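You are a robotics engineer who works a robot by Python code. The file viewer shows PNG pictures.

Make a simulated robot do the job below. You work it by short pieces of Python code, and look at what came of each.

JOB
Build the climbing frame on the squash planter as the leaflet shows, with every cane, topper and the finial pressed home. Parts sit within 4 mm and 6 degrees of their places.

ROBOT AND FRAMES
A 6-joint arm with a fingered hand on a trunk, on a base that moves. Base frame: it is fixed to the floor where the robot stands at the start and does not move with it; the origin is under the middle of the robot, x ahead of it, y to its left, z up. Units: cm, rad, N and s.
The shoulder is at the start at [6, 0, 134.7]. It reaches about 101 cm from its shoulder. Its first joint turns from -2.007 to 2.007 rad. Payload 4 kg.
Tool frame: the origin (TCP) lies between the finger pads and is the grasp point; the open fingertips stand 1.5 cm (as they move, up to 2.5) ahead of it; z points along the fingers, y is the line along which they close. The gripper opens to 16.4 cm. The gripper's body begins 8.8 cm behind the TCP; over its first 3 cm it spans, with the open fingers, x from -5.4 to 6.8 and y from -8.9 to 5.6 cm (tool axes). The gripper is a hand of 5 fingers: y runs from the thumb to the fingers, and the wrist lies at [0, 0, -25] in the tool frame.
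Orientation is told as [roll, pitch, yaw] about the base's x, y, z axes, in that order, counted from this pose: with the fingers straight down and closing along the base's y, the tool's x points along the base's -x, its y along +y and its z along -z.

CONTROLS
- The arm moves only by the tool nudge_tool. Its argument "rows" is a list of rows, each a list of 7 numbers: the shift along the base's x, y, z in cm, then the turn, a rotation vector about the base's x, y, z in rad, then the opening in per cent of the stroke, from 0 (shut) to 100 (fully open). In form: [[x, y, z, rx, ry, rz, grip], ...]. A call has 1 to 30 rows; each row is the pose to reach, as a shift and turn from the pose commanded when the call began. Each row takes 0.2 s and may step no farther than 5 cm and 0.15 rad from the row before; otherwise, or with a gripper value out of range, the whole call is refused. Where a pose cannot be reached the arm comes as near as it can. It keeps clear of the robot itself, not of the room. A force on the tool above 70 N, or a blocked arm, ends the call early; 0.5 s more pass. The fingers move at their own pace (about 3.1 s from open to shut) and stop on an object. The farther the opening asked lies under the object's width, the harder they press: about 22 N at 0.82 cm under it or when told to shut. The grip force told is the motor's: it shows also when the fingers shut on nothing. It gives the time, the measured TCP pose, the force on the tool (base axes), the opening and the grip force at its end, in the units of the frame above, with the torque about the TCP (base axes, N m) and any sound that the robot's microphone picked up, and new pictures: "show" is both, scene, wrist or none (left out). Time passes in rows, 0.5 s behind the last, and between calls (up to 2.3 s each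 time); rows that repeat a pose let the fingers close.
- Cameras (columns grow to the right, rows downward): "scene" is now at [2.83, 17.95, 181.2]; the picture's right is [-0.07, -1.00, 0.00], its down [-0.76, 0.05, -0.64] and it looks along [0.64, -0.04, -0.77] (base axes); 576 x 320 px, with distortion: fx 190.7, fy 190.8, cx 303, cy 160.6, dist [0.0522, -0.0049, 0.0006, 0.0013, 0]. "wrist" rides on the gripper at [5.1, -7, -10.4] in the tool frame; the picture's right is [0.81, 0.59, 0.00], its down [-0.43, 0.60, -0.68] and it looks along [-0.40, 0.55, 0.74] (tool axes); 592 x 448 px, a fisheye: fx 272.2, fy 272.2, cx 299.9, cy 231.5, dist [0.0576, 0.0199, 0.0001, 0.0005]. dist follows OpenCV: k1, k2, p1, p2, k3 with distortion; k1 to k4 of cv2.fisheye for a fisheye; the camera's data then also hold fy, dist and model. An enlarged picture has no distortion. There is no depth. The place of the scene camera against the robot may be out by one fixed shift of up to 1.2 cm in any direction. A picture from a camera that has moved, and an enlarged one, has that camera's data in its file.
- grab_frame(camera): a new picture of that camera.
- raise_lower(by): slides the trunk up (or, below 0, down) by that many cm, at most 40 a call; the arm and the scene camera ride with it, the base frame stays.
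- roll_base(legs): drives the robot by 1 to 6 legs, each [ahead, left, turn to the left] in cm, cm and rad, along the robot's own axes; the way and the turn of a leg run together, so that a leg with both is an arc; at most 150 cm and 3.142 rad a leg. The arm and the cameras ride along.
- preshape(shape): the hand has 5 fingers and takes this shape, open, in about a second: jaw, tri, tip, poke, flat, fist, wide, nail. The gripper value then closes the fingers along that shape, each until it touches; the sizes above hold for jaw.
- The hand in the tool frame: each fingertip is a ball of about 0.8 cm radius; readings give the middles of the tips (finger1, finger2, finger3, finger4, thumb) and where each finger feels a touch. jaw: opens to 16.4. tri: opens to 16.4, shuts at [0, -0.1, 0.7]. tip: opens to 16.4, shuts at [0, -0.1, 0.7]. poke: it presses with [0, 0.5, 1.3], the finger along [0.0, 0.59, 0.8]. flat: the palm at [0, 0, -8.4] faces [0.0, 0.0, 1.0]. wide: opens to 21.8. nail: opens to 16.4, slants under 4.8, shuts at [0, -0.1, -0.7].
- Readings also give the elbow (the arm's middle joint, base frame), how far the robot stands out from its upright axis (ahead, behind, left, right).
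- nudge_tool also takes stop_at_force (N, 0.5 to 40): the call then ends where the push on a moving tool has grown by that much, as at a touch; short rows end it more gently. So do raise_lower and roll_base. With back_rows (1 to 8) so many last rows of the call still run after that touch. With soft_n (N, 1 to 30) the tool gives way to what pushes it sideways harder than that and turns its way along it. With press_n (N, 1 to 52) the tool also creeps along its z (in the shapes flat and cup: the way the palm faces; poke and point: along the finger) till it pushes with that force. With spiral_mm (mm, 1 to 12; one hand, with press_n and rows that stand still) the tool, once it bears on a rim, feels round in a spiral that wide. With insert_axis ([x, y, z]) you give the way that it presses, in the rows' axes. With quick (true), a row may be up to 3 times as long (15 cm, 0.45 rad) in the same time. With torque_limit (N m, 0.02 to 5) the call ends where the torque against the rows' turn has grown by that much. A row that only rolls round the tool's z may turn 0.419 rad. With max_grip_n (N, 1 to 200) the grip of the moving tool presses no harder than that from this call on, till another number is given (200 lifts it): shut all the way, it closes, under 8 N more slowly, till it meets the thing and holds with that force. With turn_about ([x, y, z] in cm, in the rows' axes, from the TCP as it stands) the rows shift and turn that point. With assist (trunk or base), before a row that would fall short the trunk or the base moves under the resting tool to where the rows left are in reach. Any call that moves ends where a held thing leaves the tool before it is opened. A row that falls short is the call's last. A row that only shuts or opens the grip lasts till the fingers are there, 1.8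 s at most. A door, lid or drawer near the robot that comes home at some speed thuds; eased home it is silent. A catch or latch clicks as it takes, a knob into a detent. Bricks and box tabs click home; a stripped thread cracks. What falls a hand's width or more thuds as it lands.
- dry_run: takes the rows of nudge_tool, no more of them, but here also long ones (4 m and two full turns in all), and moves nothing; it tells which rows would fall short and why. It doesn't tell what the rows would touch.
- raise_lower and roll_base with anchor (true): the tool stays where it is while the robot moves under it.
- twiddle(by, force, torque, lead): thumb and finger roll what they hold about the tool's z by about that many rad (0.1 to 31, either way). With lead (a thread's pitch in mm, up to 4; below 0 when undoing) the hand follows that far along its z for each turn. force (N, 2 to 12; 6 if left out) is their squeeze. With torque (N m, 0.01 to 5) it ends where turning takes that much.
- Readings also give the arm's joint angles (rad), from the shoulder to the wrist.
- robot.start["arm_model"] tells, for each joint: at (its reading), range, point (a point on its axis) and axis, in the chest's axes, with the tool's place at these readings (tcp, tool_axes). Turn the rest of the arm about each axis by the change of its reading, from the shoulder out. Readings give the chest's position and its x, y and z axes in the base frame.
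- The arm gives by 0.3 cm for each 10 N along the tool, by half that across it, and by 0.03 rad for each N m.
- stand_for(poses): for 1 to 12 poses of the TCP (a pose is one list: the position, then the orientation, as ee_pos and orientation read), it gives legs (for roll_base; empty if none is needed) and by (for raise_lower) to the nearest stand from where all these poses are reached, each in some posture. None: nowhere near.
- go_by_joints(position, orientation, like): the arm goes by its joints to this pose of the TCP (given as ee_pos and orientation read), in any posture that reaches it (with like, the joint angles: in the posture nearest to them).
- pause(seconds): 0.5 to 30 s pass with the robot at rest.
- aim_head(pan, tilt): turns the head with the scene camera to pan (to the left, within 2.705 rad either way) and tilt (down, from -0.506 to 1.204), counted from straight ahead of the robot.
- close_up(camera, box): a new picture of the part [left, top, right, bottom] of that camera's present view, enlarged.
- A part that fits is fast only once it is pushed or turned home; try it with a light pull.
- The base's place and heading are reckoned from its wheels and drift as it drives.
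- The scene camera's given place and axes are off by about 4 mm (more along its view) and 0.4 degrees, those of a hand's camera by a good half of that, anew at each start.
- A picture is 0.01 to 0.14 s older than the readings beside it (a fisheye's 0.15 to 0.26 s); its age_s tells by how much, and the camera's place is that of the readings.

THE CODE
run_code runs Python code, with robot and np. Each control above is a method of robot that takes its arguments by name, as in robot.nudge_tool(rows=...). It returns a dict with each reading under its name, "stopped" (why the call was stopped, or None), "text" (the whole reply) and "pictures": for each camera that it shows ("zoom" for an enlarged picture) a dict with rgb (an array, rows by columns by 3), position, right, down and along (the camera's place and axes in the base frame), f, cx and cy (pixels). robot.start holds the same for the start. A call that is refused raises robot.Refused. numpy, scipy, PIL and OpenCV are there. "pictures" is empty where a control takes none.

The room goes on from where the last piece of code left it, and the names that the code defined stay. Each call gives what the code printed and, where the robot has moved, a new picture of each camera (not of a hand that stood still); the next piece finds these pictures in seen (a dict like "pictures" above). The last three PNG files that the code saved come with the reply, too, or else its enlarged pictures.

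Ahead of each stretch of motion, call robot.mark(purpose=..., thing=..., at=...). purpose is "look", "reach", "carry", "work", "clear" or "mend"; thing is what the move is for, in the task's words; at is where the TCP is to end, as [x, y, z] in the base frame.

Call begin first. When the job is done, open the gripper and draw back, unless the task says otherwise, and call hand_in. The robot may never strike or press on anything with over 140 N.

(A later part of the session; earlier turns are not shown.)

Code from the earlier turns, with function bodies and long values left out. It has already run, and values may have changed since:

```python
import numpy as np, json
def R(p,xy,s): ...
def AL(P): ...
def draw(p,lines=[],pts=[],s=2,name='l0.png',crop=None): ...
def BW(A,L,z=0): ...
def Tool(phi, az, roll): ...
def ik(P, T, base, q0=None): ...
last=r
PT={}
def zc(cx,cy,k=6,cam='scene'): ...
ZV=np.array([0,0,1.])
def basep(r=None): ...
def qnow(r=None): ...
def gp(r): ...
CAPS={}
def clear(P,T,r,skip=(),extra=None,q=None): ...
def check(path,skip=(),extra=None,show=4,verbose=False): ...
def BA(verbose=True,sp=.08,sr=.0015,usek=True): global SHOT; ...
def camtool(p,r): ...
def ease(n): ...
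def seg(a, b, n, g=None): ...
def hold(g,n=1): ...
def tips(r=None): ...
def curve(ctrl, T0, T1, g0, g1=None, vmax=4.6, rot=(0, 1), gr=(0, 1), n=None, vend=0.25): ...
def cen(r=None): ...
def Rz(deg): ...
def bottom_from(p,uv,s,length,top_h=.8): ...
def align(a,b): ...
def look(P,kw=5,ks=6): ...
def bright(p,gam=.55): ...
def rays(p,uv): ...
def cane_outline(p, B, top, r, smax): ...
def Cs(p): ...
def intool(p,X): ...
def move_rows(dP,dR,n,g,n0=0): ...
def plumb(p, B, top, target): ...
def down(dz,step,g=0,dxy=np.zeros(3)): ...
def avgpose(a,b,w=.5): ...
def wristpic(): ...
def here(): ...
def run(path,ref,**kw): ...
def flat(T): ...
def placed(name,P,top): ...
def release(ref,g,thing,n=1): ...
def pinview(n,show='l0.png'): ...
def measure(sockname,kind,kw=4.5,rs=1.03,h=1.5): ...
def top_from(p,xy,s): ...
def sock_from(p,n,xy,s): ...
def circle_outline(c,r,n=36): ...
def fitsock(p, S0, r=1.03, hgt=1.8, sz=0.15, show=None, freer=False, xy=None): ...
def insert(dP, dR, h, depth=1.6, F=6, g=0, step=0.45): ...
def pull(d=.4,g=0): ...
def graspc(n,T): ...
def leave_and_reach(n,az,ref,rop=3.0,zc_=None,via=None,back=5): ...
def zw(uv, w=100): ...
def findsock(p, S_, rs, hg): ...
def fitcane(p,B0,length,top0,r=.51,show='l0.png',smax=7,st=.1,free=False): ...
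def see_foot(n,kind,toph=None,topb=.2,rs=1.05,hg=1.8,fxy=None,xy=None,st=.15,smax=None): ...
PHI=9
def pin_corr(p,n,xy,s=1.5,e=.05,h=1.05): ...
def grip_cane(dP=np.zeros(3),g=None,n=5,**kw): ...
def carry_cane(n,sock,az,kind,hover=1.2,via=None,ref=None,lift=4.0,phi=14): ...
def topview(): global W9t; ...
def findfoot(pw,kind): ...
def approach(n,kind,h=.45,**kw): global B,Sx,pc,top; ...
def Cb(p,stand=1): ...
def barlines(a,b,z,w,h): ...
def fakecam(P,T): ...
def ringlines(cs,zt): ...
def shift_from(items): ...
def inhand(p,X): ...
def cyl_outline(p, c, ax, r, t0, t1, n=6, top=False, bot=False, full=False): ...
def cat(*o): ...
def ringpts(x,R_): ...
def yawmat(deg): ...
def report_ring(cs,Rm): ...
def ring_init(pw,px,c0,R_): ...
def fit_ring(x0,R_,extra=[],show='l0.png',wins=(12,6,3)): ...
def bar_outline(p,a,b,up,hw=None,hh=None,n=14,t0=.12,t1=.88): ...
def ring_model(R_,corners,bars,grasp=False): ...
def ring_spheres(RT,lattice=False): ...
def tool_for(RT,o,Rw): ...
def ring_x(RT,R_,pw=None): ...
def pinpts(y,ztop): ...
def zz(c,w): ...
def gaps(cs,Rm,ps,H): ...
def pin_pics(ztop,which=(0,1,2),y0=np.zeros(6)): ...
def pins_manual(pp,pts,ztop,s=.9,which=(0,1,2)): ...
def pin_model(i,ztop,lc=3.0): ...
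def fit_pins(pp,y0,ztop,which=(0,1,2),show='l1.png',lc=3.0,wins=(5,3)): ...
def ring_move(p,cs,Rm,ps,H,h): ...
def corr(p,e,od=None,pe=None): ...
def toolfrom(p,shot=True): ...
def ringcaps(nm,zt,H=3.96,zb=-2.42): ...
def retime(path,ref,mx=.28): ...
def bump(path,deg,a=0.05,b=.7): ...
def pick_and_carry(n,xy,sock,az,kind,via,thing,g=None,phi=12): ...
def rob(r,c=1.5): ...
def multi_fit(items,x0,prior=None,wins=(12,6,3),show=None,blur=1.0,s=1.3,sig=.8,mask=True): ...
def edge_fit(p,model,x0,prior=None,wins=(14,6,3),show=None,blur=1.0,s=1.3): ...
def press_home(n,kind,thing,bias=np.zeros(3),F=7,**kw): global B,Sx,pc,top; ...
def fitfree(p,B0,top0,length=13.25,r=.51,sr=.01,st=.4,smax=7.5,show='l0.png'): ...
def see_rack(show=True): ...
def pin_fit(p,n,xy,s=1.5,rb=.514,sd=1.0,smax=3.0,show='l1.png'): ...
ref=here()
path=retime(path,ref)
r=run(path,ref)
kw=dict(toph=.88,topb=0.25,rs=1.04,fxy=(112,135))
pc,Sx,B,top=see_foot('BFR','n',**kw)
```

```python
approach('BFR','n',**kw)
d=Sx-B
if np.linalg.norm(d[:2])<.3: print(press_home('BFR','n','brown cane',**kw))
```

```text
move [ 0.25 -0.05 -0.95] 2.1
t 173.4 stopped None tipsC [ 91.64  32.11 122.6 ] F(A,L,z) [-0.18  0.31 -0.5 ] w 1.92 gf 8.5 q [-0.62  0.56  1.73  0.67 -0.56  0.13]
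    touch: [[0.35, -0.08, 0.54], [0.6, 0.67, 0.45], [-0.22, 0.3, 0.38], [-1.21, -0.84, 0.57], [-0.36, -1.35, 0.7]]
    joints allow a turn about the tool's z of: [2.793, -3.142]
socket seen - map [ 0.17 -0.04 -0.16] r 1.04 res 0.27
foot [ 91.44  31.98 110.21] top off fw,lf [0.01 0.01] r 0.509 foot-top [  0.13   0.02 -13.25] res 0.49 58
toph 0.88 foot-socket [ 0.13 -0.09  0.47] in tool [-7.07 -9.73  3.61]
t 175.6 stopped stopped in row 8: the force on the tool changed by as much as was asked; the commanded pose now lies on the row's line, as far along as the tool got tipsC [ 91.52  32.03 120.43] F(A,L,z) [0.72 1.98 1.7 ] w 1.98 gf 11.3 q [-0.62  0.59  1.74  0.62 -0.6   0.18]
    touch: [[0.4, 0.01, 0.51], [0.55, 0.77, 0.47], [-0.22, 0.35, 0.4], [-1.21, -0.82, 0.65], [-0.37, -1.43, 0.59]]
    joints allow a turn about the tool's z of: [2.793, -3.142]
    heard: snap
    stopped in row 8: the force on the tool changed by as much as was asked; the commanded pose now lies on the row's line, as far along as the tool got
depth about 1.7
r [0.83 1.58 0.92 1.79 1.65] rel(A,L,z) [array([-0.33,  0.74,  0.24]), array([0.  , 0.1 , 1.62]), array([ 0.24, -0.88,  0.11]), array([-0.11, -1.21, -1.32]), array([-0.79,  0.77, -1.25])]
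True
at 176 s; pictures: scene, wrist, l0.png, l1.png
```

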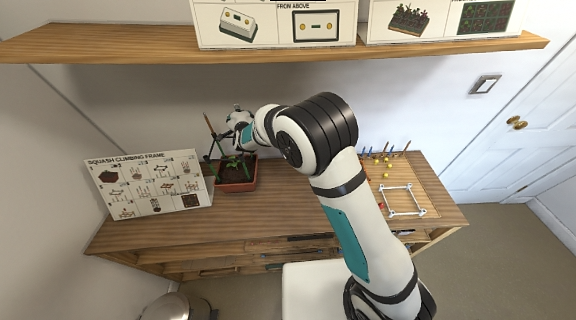

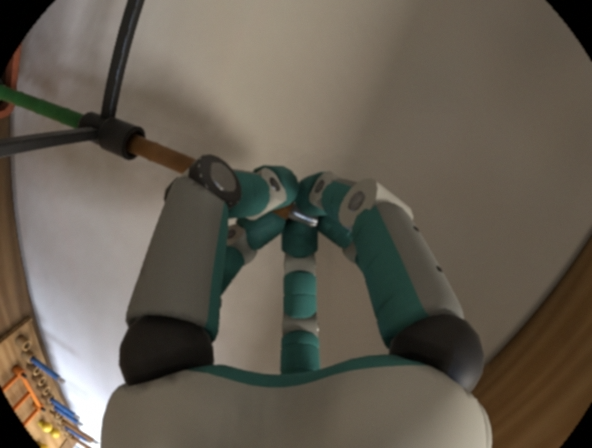

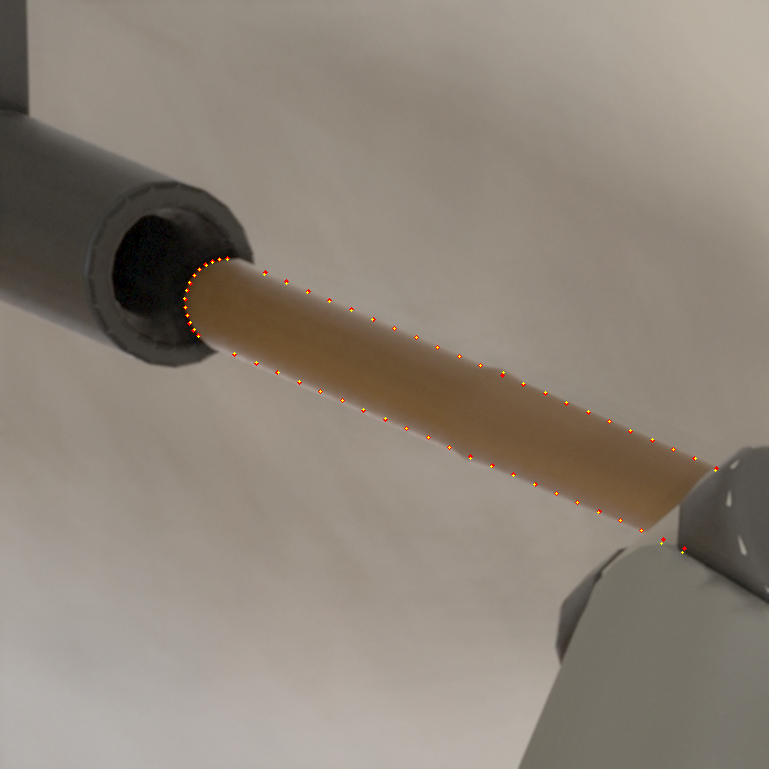

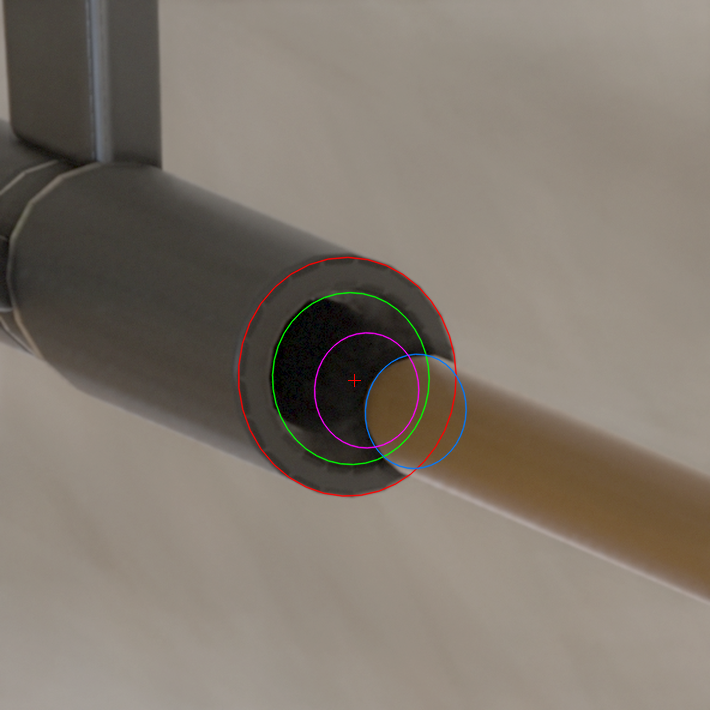

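```python
placed('nFR',PT['BFR'],121.4)
def graspc(n,T): return PT[n]-1.05*ZV+.08*flat(T)
ref=here()
path=leave_and_reach('c9',-12,ref,rop=3.0,via=[BW(84,18,120),BW(82,-15,108)])
worst=min(min(clear(P,T,3.0,('c9','nFR')).values()) for P,T,g in path);print(worst)
if worst>.8:
    release(ref,gp(3.0),'brown cane');ref=here()
    path=leave_and_reach('c9',-12,ref,rop=3.0,via=[BW(84,18,120),BW(82,-15,108)])
    robot.mark(purpose='reach',thing='brown cane',at=path[-1][0].tolist())
    run(retime(path,ref),ref);W8=pinview('c9')
```

```text
rows 22 max dq 0.15 ik err 0.0 min|q5| 0.61 q end [ 0.59  1.2   1.49 -0.45 -1.    0.82] clear [('c10', (1.0, 21)), ('nFR', (1.2, 0)), ('wall', (3.3, 21)), ('c7', (4.5, 21))]
1.0006849852694173
t 177.3 stopped None tipsC [ 91.34  32.13 120.33] F(A,L,z) [-0.09  0.27 -0.8 ] w 4.44 gf 0.0 q [-0.62  0.59  1.74  0.63 -0.6   0.18]
    mean force: [-0.38, 0.29, 1.02]
    joints allow a turn about the tool's z of: [2.793, -3.142]
rows 22 max dq 0.15 ik err 0.0 min|q5| 0.62 q end [ 0.59  1.2   1.49 -0.45 -1.    0.82] clear [('c10', (1.0, 21)), ('nFR', (1.3, 0)), ('wall', (3.3, 21)), ('c7', (4.5, 21))]
t 182.8 stopped None tipsC [ 93.46 -43.29  95.04] F(A,L,z) [-0.01  0.45 -0.2 ] w 4.35 gf 0.1 q [ 0.59  1.19  1.51 -0.45 -1.    0.82]
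    joints allow a turn about the tool's z of: [2.094, -3.84]
at 183 s; pictures: scene, wrist, l0.png
```

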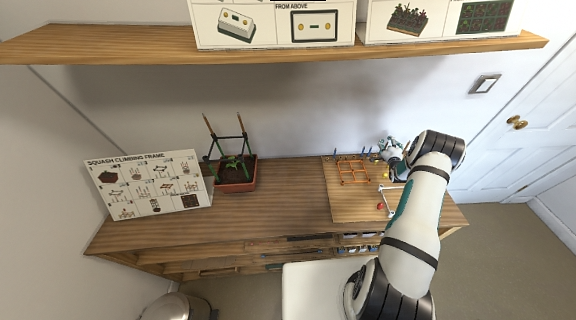

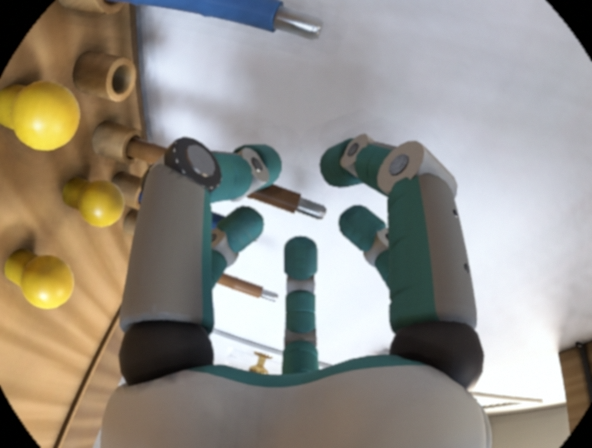

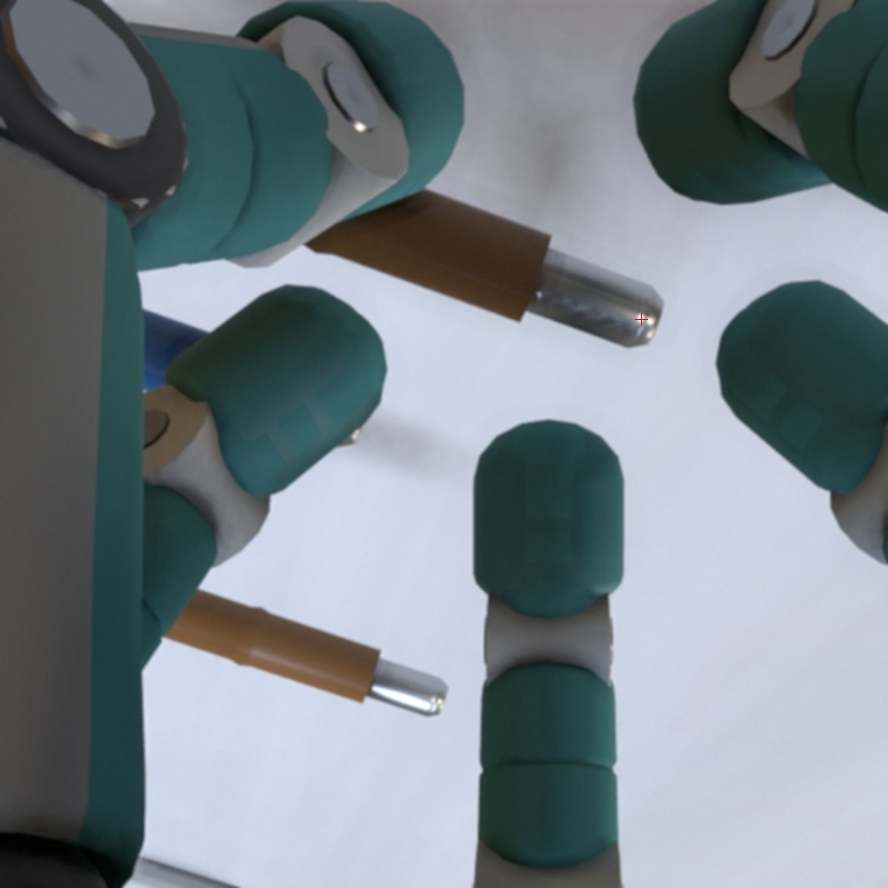

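```python
X=pin_fit(W8,'c9',(655,323))
```

```text
depth vs map -0.6 pin-centre fw,lf,up [-0.3   0.56  1.14] map-based [0.18 0.21 1.26] res 0.01 31 [0. 0.]
at 183 s; pictures: l1.png
```

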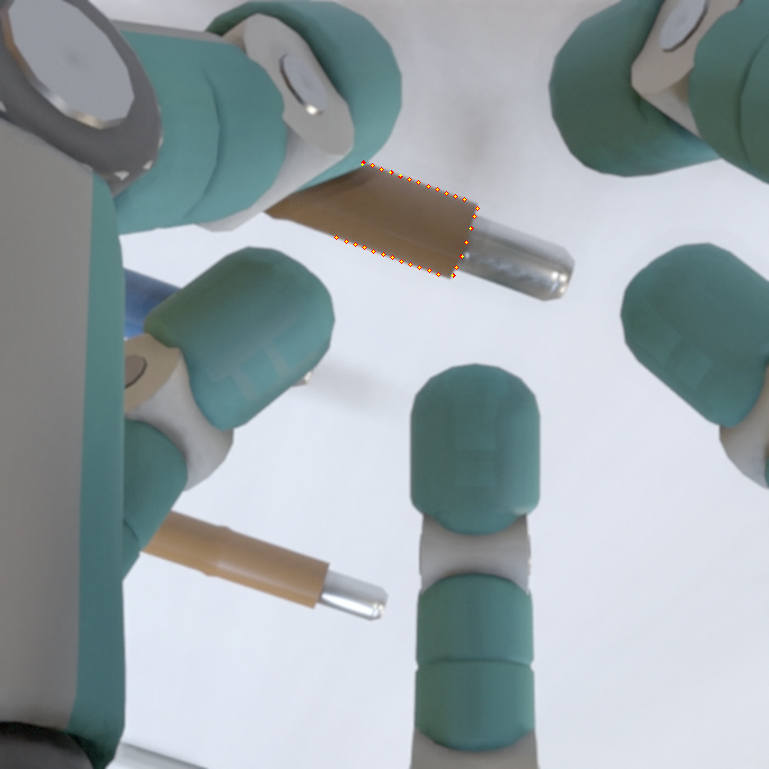

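```python
def pick2(n,xy,sock,az,kind,via,thing,g=None,phi=12,e=-.08,rb=.528):
    Xw=pin_fit(W8,n,xy,rb=rb,show=None);o,d=R(Cs(W8),xy,1.5);X=Xw-d*((Xw-PT[n])@d)*.3
    P,T=toolfrom(W8);dP=X-(P+.7*T[:,2])-1.03*ZV-e*flat(T);print('corr',AL(dP))
    if np.linalg.norm(dP)<=.12: dP=dP*0
    ref=here();ref=(ref[0]+dP,ref[1]);path=carry_cane(n,PT[sock],az,kind,via=via,ref=ref,phi=phi)
    gf,_=grip_cane(dP,g=g,max_grip_n=12);tz=[t[2] for t in last['touch'] if t is not None and not isinstance(t,str)]
    if gf<6 or len(tz)<4 or np.mean(tz)>.82: print('doubtful grip',gf,tz);topview();return False
    path=retime(path,ref);robot.mark(purpose='carry',thing=thing,at=(path[-1][0]-3*ZV).tolist())
    r=run(path,ref);tips();topview();return not r['stopped']
print(last.get('touch'))
ref=here()
_c=dict(CAPS);pp=carry_cane('c9',PT['BNL'],18,'n',via=[BW(84,-12,116),BW(76,20,125.5),BW(76.5,42,126.3)],ref=ref,phi=12);CAPS.update(_c);print(len(retime(pp,ref)))
```

```text
None
rows 24 max dq 0.2 ik err 0.0 min|q5| 0.75 q end [-0.99  0.56  1.72  1.06 -0.78 -0.11] clear [('R1NL', (0.8, 23)), ('R1NR', (3.2, 18)), ('R1bar0', (3.2, 23)), ('R1bar1', (3.2, 23)), ('gNL', (3.5, 23))]
27
at 183 s; pictures: none, as the robot has not moved
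```

```python
ok=pick2('c9',(655,323),'BNL',18,'n',[BW(84,-12,116),BW(76,20,125.5),BW(76.5,42,126.3)],'brown cane',g=gp(3.0))
print(ok,last['fingertips'])
```

```text
depth vs map -0.28 pin-centre fw,lf,up [-0.03  0.37  1.15] map-based [0.18 0.21 1.26] res 0.02 31 [0. 0.]
corr [0.18 0.29 0.13]
rows 24 max dq 0.2 ik err 0.0 min|q5| 0.75 q end [-0.99  0.56  1.72  1.06 -0.78 -0.11] clear [('R1NL', (0.8, 23)), ('R1NR', (3.2, 18)), ('R1bar0', (3.2, 23)), ('R1bar1', (3.2, 23)), ('gNL', (3.5, 23))]
t 185.1 stopped None tipsC [ 93.67 -43.08  95.33] F(A,L,z) [0.07 0.85 3.5 ] w 1.87 gf 11.7 q [ 0.59  1.18  1.51 -0.45 -1.    0.82]
    mean force: [0.01, 0.14, 0.44]
    touch: [[0.43, -0.1, 0.62], [0.54, 0.68, 0.63], [-0.32, 0.32, 0.66], [-1.16, -0.51, 0.6], [-0.47, -1.32, 0.57]]
    joints allow a turn about the tool's z of: [2.094, -3.84]
r [1.01 1.48 0.96 1.58 1.75] rel(A,L,z) [array([0.12, 0.98, 0.25]), array([0.1 , 0.02, 1.48]), array([-0.17, -0.92,  0.21]), array([-0.58, -0.94, -1.14]), array([-0.23,  1.1 , -1.36])]
t 191.7 stopped None tipsC [ 77.37  46.76 123.75] F(A,L,z) [ 0.67  0.01 -1.4 ] w 1.97 gf 11.9 q [-0.98  0.56  1.73  1.06 -0.78 -0.11]
    touch: [[0.52, -0.02, 0.48], [0.5, 0.59, 0.62], [-0.17, 0.42, 0.59], [-1.09, -0.72, 0.7], [-0.35, -1.3, 0.74]]
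    joints allow a turn about the tool's z of: [3.142, -2.793]
r [1.01 1.23 0.96 1.54 1.62] rel(A,L,z) [array([-0.37,  0.91,  0.25]), array([-0.02, -0.03,  1.26]), array([ 0.32, -0.88,  0.21]), array([-0.15, -1.02, -1.16]), array([-0.82,  0.74, -1.22])]
True [[0.93, -0.39, 0.57], [0.7, 1.01, 0.41], [-0.63, 0.72, 0.69], [-1.47, -0.45, 0.49], [0.01, -1.62, 0.41]]
at 192 s; pictures: scene, wrist, l2.png
```

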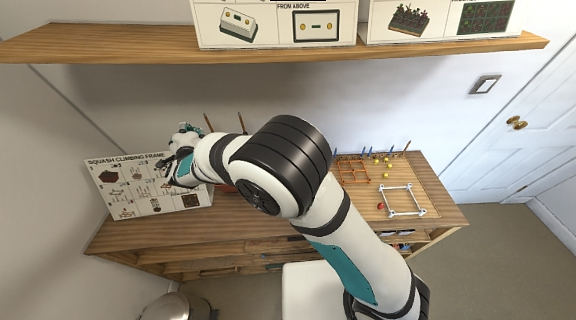

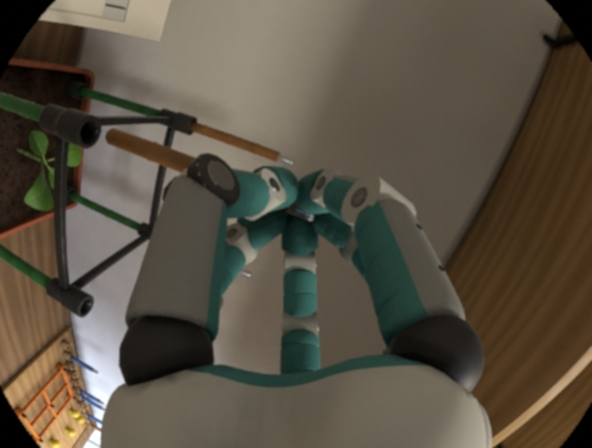

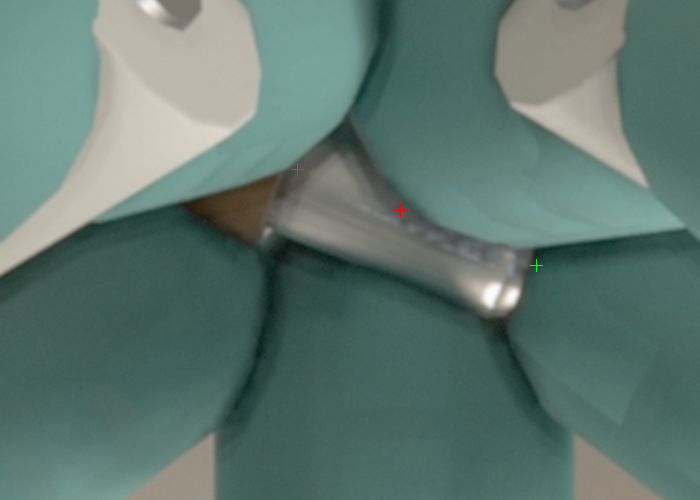

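```python
kw=dict(toph=.70,topb=0.08,rs=1.04,fxy=(112,136))
pc,Sx,B,top=see_foot('BNL','n',**kw)
```

```text
socket seen - map [-0.23 -0.14  0.07] r 1.04 res 0.27
foot [ 77.61  46.55 111.08] top off fw,lf [0.11 0.01] r 0.532 foot-top [  0.42  -0.04 -13.24] res 0.23 57
toph 0.7 foot-socket [ 0.86 -0.02  1.11] in tool [-7.27 -9.77  3.72]
at 192 s; pictures: l0.png, l1.png
```

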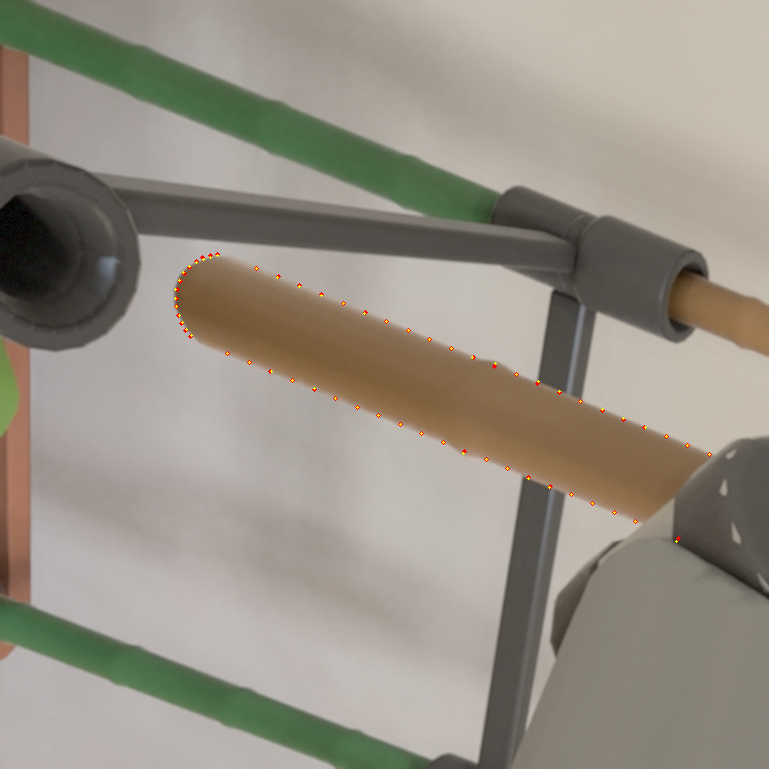

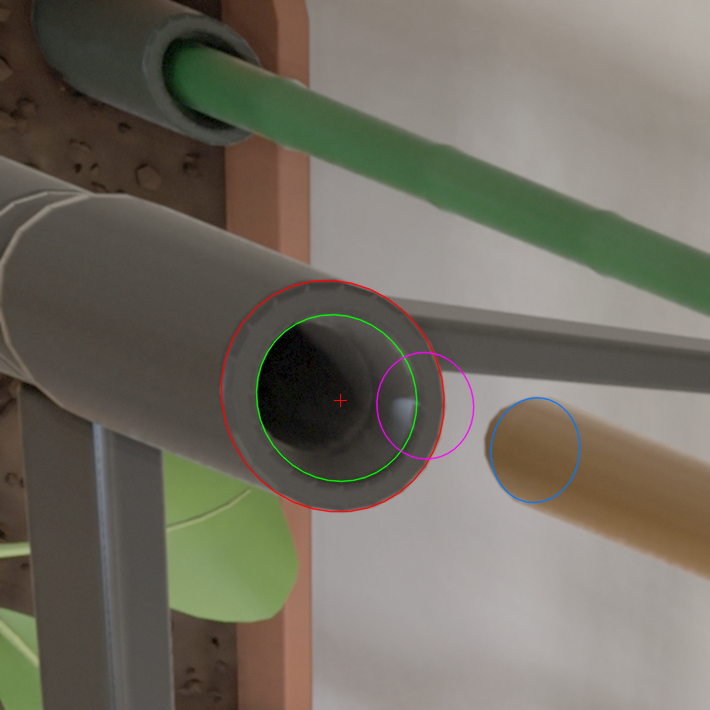

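```python
kw=dict(toph=.75,topb=0.05,rs=1.04,fxy=(112,136))
pc,Sx,B,top=see_foot('BNL','n',**kw)
approach('BNL','n',**kw)
d=Sx-B
if np.linalg.norm(d[:2])<.35: print(press_home('BNL','n','brown cane',**kw))
```

```text
socket seen - map [-0.22 -0.14  0.06] r 1.04 res 0.32
foot [ 77.55  46.57 111.13] top off fw,lf [0.08 0.01] r 0.531 foot-top [  0.36  -0.03 -13.25] res 0.27 58
toph 0.75 foot-socket [0.79 0.   1.17] in tool [-7.22 -9.76  3.66]
move [-0.45 -0.02 -0.69] 1.6
t 192.6 stopped None tipsC [ 76.78  46.77 123.01] F(A,L,z) [ 1.15  0.78 -0.3 ] w 1.97 gf 12.3 q [-0.99  0.55  1.73  1.08 -0.76 -0.12]
    touch: [[0.54, 0.03, 0.6], [0.6, 0.58, 0.55], [-0.08, 0.38, 0.58], [-1.11, -0.66, 0.72], [-0.32, -1.35, 0.67]]
    joints allow a turn about the tool's z of: [3.142, -2.793]
socket seen - map [-0.17  0.03  0.04] r 1.04 res 0.59
foot [ 76.81  46.51 110.54] top off fw,lf [0.14 0.01] r 0.531 foot-top [  0.01  -0.18 -13.25] res 0.27 58
toph 0.75 foot-socket [-0.01 -0.23  0.6 ] in tool [-7.34 -9.69  3.62]
t 194.9 stopped stopped in row 8: the force on the tool changed by as much as was asked; the commanded pose now lies on the row's line, as far along as the tool got tipsC [ 76.87  46.93 120.41] F(A,L,z) [ 0.19 -0.53  1.9 ] w 1.88 gf 12.1 q [-0.99  0.6   1.73  1.03 -0.8  -0.05]
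    touch: [[0.66, 0.05, 0.64], [0.55, 0.69, 0.63], [-0.09, 0.47, 0.62], [-1.08, -0.62, 0.69], [-0.32, -1.15, 0.7]]
    joints allow a turn about the tool's z of: [2.967, -2.967]
    heard: snap
    stopped in row 8: the force on the tool changed by as much as was asked; the commanded pose now lies on the row's line, as far along as the tool got
depth about 1.99
r [0.97 1.43 0.98 1.59 1.62] rel(A,L,z) [array([-0.28,  0.83,  0.45]), array([0.04, 0.12, 1.45]), array([ 0.36, -0.84,  0.35]), array([-0.21, -1.09, -1.17]), array([-0.84,  0.75, -1.2 ])]
True
at 195 s; pictures: scene, wrist, l0.png, l1.png
```

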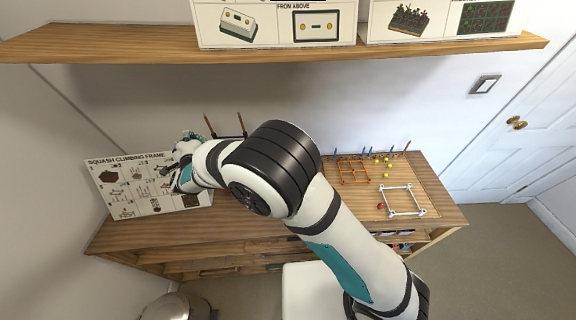

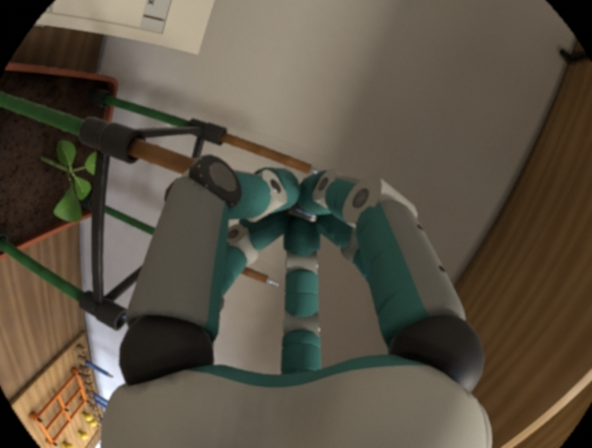

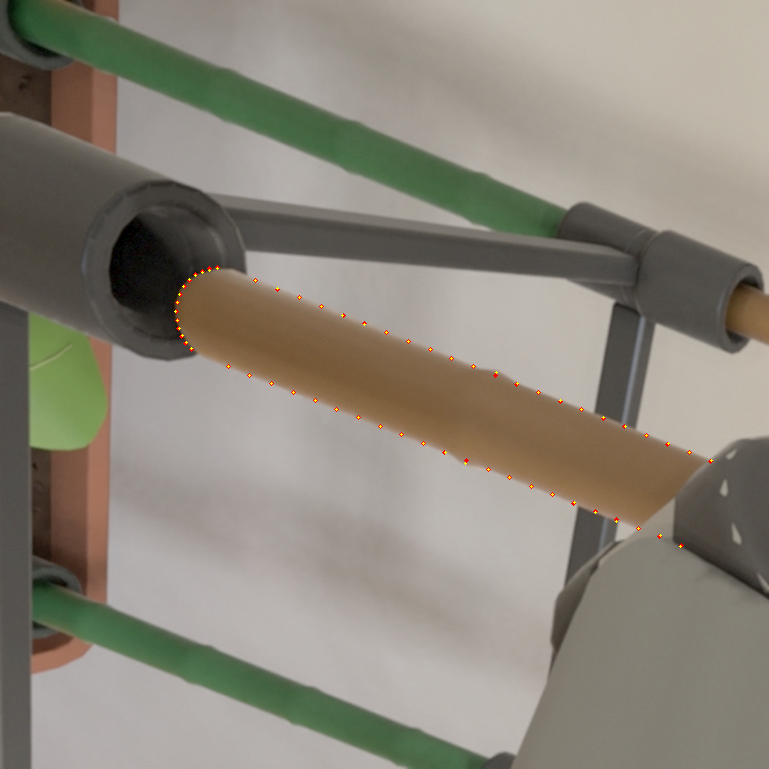

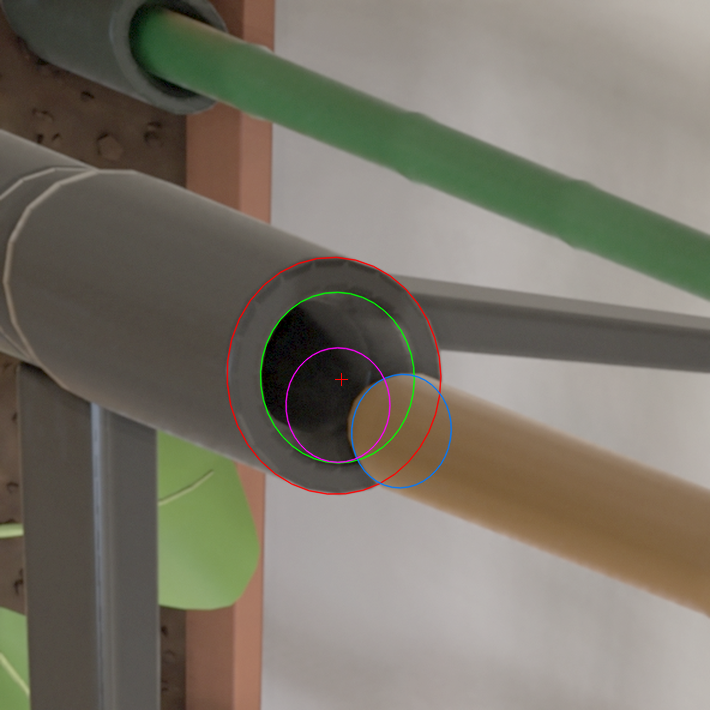

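```python
placed('nNL',PT['BNL'],121.4)
def go_next(n,az,via,thing_old,thing,last_name,rop=3.0,grel=3.0,minc=.8):
    ref=here()
    path=leave_and_reach(n,az,ref,rop=rop,via=via)
    worst=min(min(clear(P,T,rop,(n,last_name)).values()) for P,T,g in path);print('worst',round(worst,2))
    if worst<minc or len(retime(path,ref))>30: print('not moved',len(retime(path,ref)));return None
    release(ref,gp(grel),thing_old);ref=here()
    path=leave_and_reach(n,az,ref,rop=rop,via=via)
    robot.mark(purpose='reach',thing=thing,at=path[-1][0].tolist())
    run(retime(path,ref),ref);return pinview(n)
W8=go_next('c12',-20,[BW(71,25,119),BW(78,-25,108)],'brown cane','brown cane','nNL')
```

```text
rows 28 max dq 0.18 ik err 1.17 min|q5| 0.81 q end [ 0.7   1.32  1.21 -0.47 -0.85  0.9 ] clear [('nNL', (1.6, 0)), ('wall', (2.9, 27)), ('c10', (4.3, 27)), ('y2', (6.0, 27))]
worst 2.88
t 196.4 stopped None tipsC [ 76.84  46.97 120.52] F(A,L,z) [0.57 0.5  0.8 ] w 4.5 gf 0.0 q [-0.99  0.6   1.74  1.03 -0.8  -0.05]
    mean force: [0.29, -0.36, 1.09]
    joints allow a turn about the tool's z of: [2.967, -2.967]
rows 28 max dq 0.18 ik err 1.18 min|q5| 0.81 q end [ 0.7   1.32  1.21 -0.48 -0.85  0.9 ] clear [('nNL', (1.6, 0)), ('wall', (2.9, 27)), ('c10', (4.3, 27)), ('y2', (6.0, 27))]
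t 198.9 stopped None tipsC [ 73.47  10.46 116.09] F(A,L,z) [ 0.41 -0.31  0.3 ] w 4.5 gf 0.0 q [-0.52  0.23  2.56  0.46 -1.04  0.48]
    out of reach, approached as far as the arm can: row 10 (row 10: joint 3 at its end (1 is at the shoulder); short by 1.1 cm and 0.0 rad)
    joints allow a turn about the tool's z of: [2.443, -3.491]
at 199 s; pictures: scene, wrist, l0.png
```

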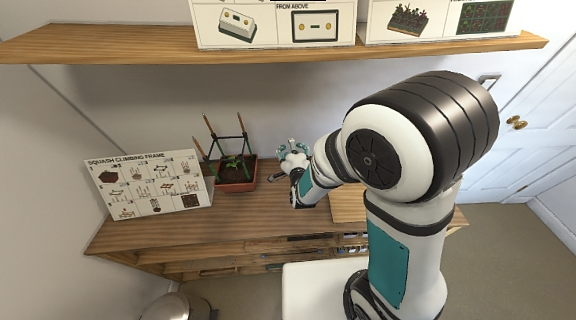

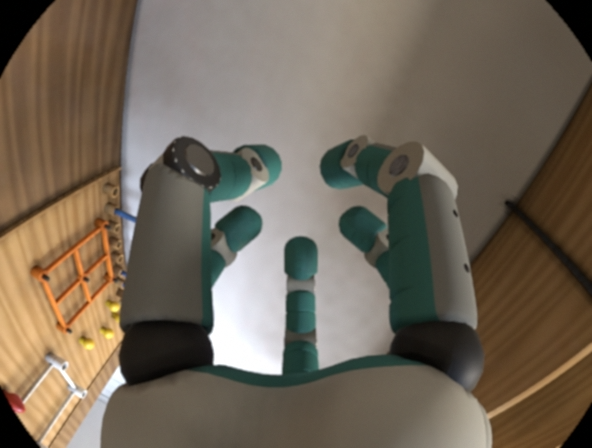

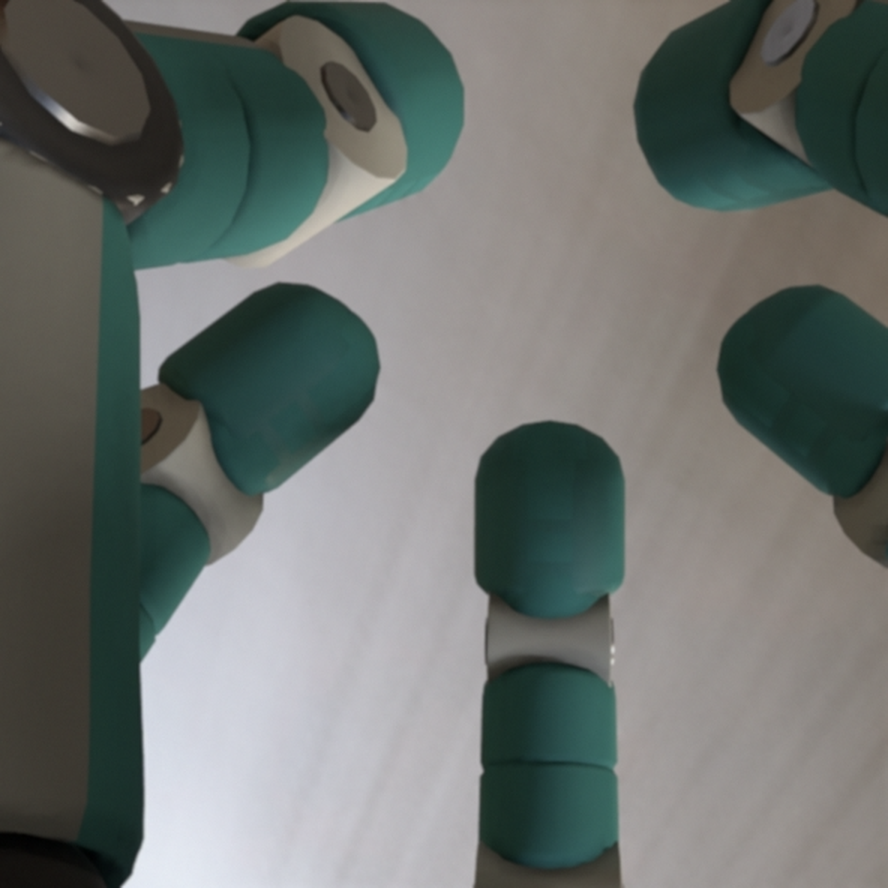

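```python
def ikerr(path):
    q=qnow();er=0
    for P,T,g in path: q,e=ik(P,T,basep(),q);er=max(er,e)
    return er
ref=here();P,T=ref;c0=P+.7*T[:,2];T1=Tool(PHI,-20,54);cg=graspc('c12',T1);h1=flat(T1)
path=curve([c0,BW(80,-5,112),BW(82,-35,104),np.r_[(cg-9*h1)[:2],cg[2]+2.5],cg-4*h1,cg],T,T1,gp(3.0),rot=(0,.85),vend=.15)
check(path,skip=('c12',))
if ikerr(path)<.05:
    run(retime(path,ref),ref);W8=pinview('c12')
    z1=zc(222,145,4.5);draw(Cs(z1),[[PT['B'+n],PT['B'+n]+11.5*ZV] for n in ('FL','FR','NL')],[PT['B'+n] for n in ('FL','FR','NL','NR')],1.5,'l1.png')
```

```text
rows 20 max dq 0.17 ik err 0.0 min|q5| 0.85 q end [ 0.7   1.32  1.21 -0.47 -0.85  0.9 ] clear [('wall', (2.9, 19)), ('c10', (4.3, 19)), ('y2', (6.0, 19)), ('wB', (6.7, 19))]
t 204.1 stopped None tipsC [ 93.33 -55.26  94.89] F(A,L,z) [ 0.58 -0.17 -0.2 ] w 4.5 gf 0.1 q [ 0.7   1.3   1.25 -0.46 -0.86  0.88]
    joints allow a turn about the tool's z of: [2.094, -3.84]
at 204 s; pictures: scene, wrist, l0.png, l1.png
```

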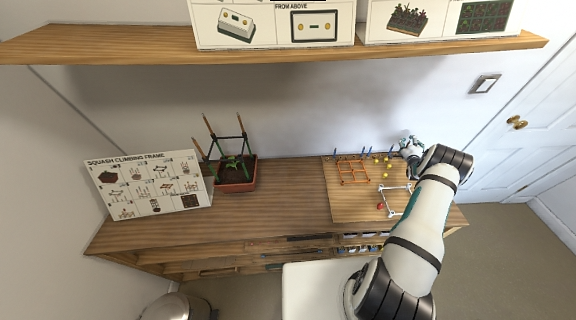

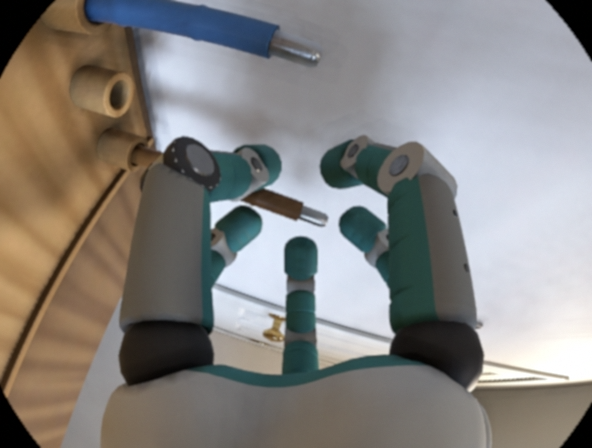

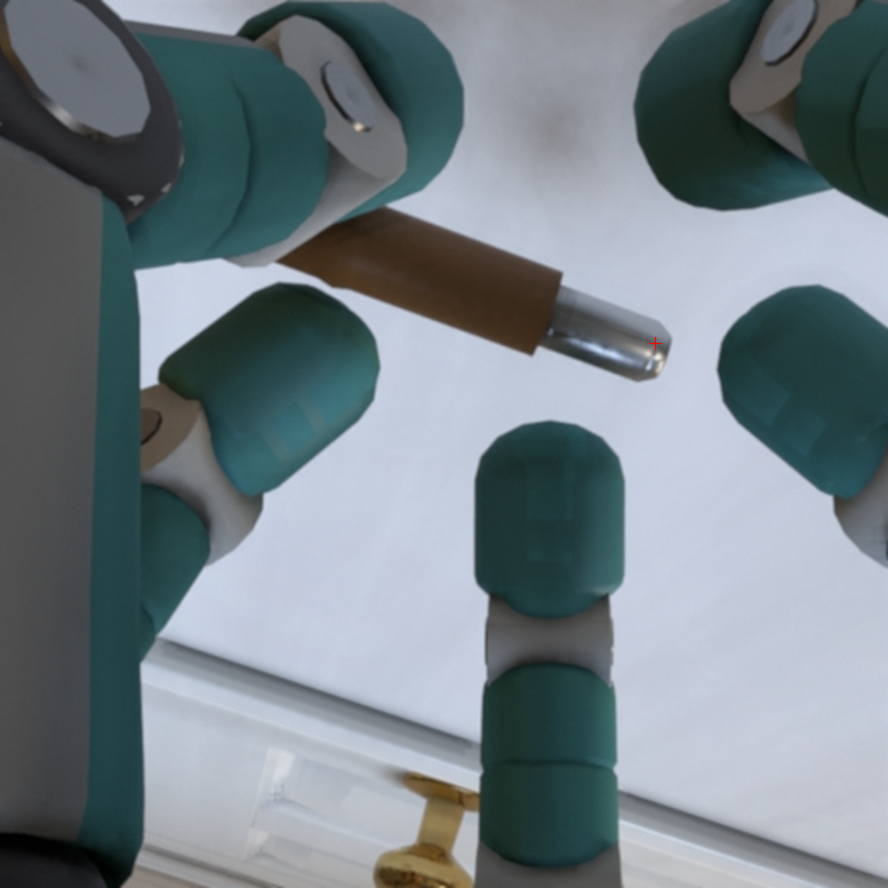

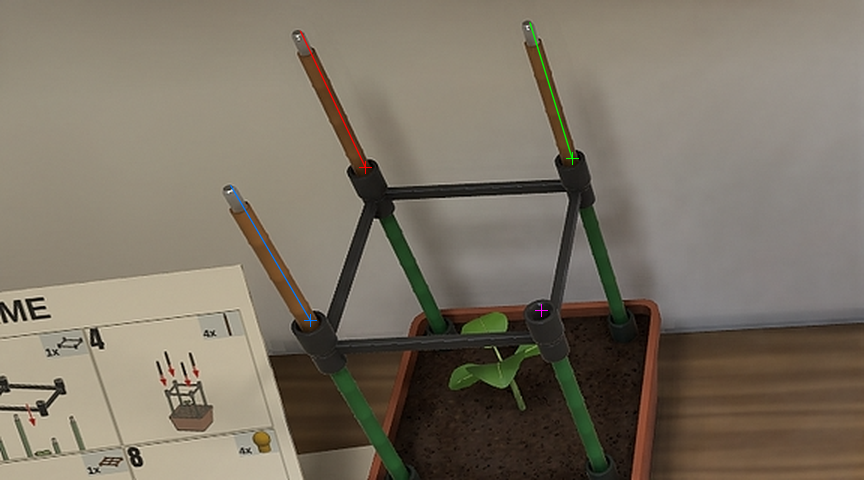

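```python
via=[BW(86,-22,116),BW(81,10,125.5),BW(77.5,28,126.3)]
ref=here();_c=dict(CAPS);pp=carry_cane('c12',PT['BNR'],16,'n',via=via,ref=ref,phi=12);CAPS.update(_c);print(len(retime(pp,ref)),ikerr(pp))
if ikerr(pp)<.05 and len(retime(pp,ref))<=30:
    ok=pick2('c12',(664,358),'BNR',16,'n',via,'brown cane',g=gp(3.0));print(ok,last['fingertips'])
```

```text
rows 23 max dq 0.21 ik err 0.0 min|q5| 0.69 q end [-0.83  0.32  2.11  0.81 -0.79  0.13] clear [('R1NR', (0.8, 22)), ('R1bar0', (3.2, 22)), ('R1bar3', (3.2, 22)), ('gNR', (3.5, 22)), ('c10', (3.8, 2))]
26 1.0284502366167315e-10
depth vs map -0.22 pin-centre fw,lf,up [ 0.05 -0.11  1.44] map-based [ 0.2  -0.24  1.57] res 0.08 31 [0. 0.]
corr [ 0.12 -0.2   0.42]
rows 23 max dq 0.21 ik err 0.0 min|q5| 0.69 q end [-0.83  0.32  2.11  0.81 -0.79  0.13] clear [('R1NR', (0.8, 22)), ('R1bar0', (3.2, 22)), ('R1bar3', (3.2, 22)), ('gNR', (3.5, 22)), ('c10', (3.9, 2))]
t 206.5 stopped None tipsC [ 93.47 -55.29  95.39] F(A,L,z) [0.26 0.54 2.6 ] w 1.9 gf 12.2 q [ 0.7   1.29  1.25 -0.47 -0.86  0.89]
    mean force: [-0.16, -0.03, 0.98]
    touch: [[0.51, -0.14, 0.7], [0.5, 0.72, 0.66], [-0.32, 0.34, 0.65], [-0.88, -0.34, 0.79], [-0.39, -1.44, 0.63]]
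    joints allow a turn about the tool's z of: [2.094, -3.84]
r [0.97 1.54 0.77 1.46 1.67] rel(A,L,z) [array([0.15, 0.97, 0.14]), array([0.03, 0.02, 1.55]), array([-0.3 , -0.67,  0.25]), array([-0.74, -0.73, -1.07]), array([-0.06,  1.05, -1.32])]
t 212.8 stopped None tipsC [ 77.    32.58 123.72] F(A,L,z) [-0.93 -0.33 -0.5 ] w 1.76 gf 12.3 q [-0.83  0.32  2.11  0.81 -0.8   0.12]
    touch: [[0.61, -0.11, 0.66], [0.48, 0.48, 0.58], [-0.25, 0.35, 0.69], [-0.85, -0.51, 1.12], [-0.38, -1.49, 1.17]]
    joints allow a turn about the tool's z of: [2.793, -3.142]
r [1.05 1.39 0.69 1.36 1.67] rel(A,L,z) [array([-0.31,  0.96,  0.3 ]), array([0.11, 0.05, 1.39]), array([ 0.11, -0.66,  0.22]), array([-0.27, -1.02, -0.93]), array([-0.72,  0.8 , -1.29])]
True [[0.99, -0.36, 0.6], [0.83, 1.11, 0.53], [-0.42, 0.55, 0.58], [-1.33, -0.29, 0.37], [-0.02, -1.67, 0.5]]
at 213 s; pictures: scene, wrist, l2.png
```

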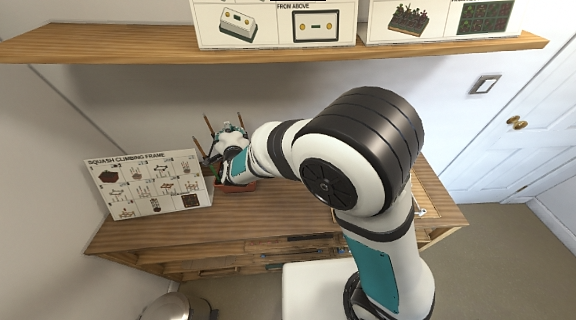

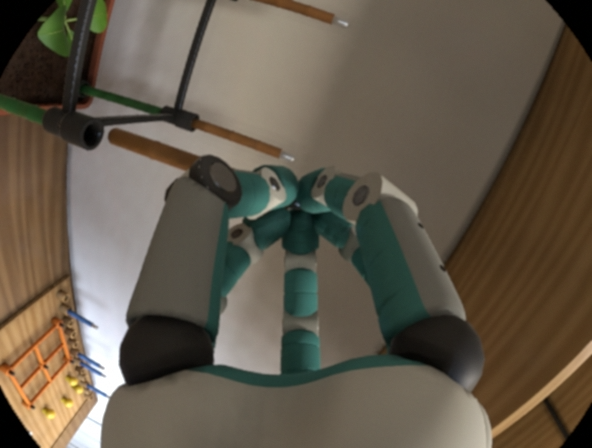

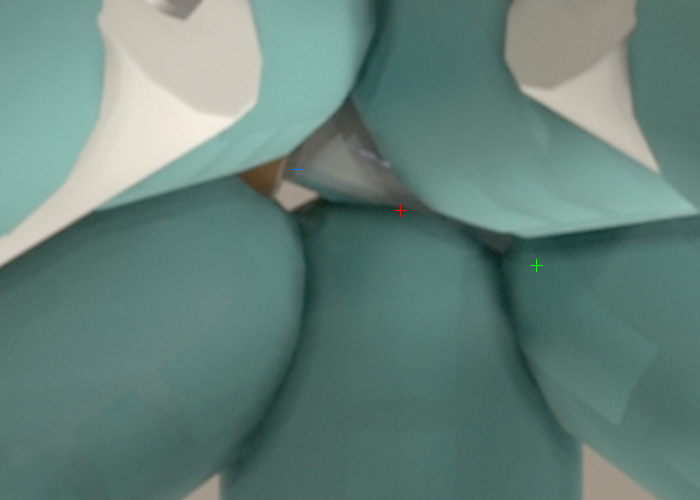

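```python
kw=dict(toph=.78,topb=-0.25,rs=1.04,fxy=(114,136),st=.25)
pc,Sx,B,top=see_foot('BNR','n',**kw)
```

```text
socket seen - map [-0.06 -0.08 -0.05] r 1.04 res 0.28
foot [ 77.34  32.43 111.06] top off fw,lf [0.29 0.01] r 0.527 foot-top [  0.01  -0.15 -13.25] res 0.25 56
toph 0.78 foot-socket [0.64 0.18 1.21] in tool [-7.21 -9.7   3.8 ]
at 213 s; pictures: l0.png, l1.png
```

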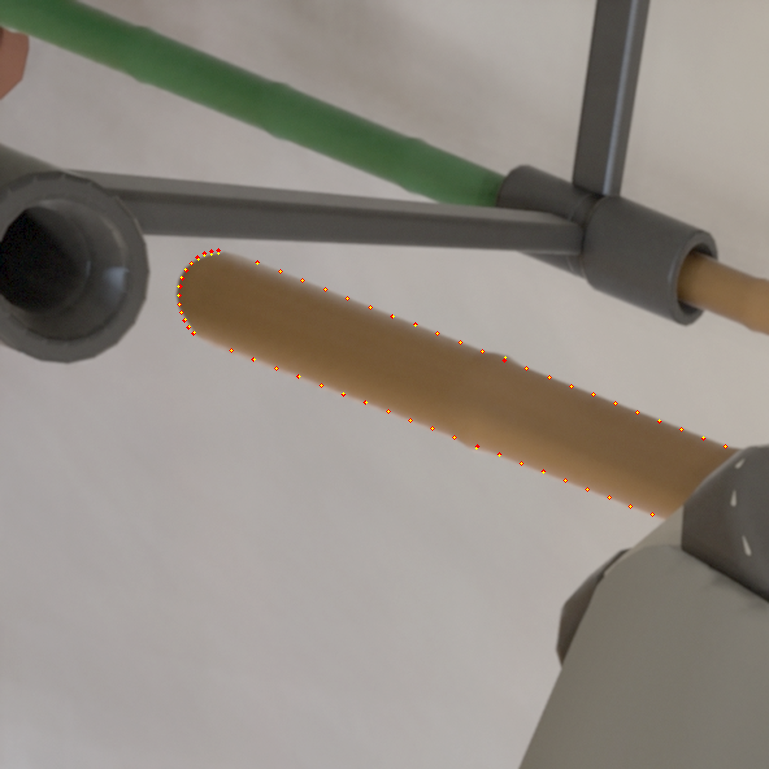

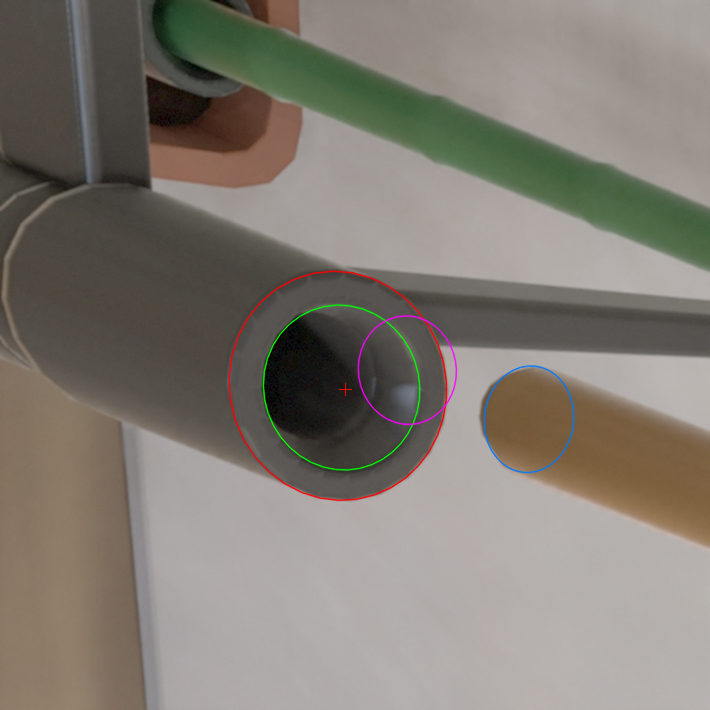

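```python
kw=dict(toph=.80,topb=-0.4,rs=1.04,fxy=(114,136),st=.2)
pc,Sx,B,top=see_foot('BNR','n',**kw)
approach('BNR','n',**kw)
d=Sx-B
if np.linalg.norm(d[:2])<.35: print(press_home('BNR','n','brown cane',**kw))
```

```text
socket seen - map [-0.06 -0.08 -0.05] r 1.04 res 0.33
foot [ 77.31  32.44 111.08] top off fw,lf [0.15 0.01] r 0.527 foot-top [ -0.02  -0.14 -13.25] res 0.22 56
toph 0.8 foot-socket [0.61 0.18 1.23] in tool [-7.19 -9.7   3.78]
move [-0.63 -0.32 -0.78] 0.6
t 213.6 stopped None tipsC [ 76.19  32.11 122.84] F(A,L,z) [ 0.09  0.18 -0.4 ] w 1.76 gf 12.0 q [-0.83  0.32  2.13  0.79 -0.82  0.16]
    touch: [[0.56, -0.12, 0.74], [0.5, 0.6, 0.6], [-0.2, 0.3, 0.72], [-0.86, -0.45, 1.05], [-0.33, -1.44, 1.13]]
    joints allow a turn about the tool's z of: [2.793, -3.142]
socket seen - map [-0.18  0.05 -0.16] r 1.04 res 0.6
foot [ 76.62  32.21 110.29] top off fw,lf [0.15 0.01] r 0.527 foot-top [ -0.03  -0.03 -13.25] res 0.25 56
toph 0.8 foot-socket [ 0.04 -0.17  0.55] in tool [-7.18 -9.71  3.75]
t 215.8 stopped stopped in row 8: the force on the tool changed by as much as was asked; the commanded pose now lies on the row's line, as far along as the tool got tipsC [ 76.32  32.46 120.54] F(A,L,z) [ 0.69 -1.11  2.2 ] w 1.71 gf 12.4 q [-0.84  0.38  2.13  0.76 -0.87  0.21]
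    touch: [[0.57, 0.03, 0.72], [0.48, 0.73, 0.58], [-0.07, 0.27, 0.73], [-0.91, -0.5, 1.15], [-0.42, -1.49, 1.08]]
    joints allow a turn about the tool's z of: [2.793, -3.142]
    heard: snap
    stopped in row 8: the force on the tool changed by as much as was asked; the commanded pose now lies on the row's line, as far along as the tool got
depth about 1.75
r [1.04 1.45 0.69 1.36 1.67] rel(A,L,z) [array([-0.31,  0.9 ,  0.45]), array([0.06, 0.05, 1.46]), array([ 0.11, -0.66,  0.21]), array([-0.26, -1.01, -0.94]), array([-0.71,  0.81, -1.29])]
True
at 216 s; pictures: scene, wrist, l0.png, l1.png
```

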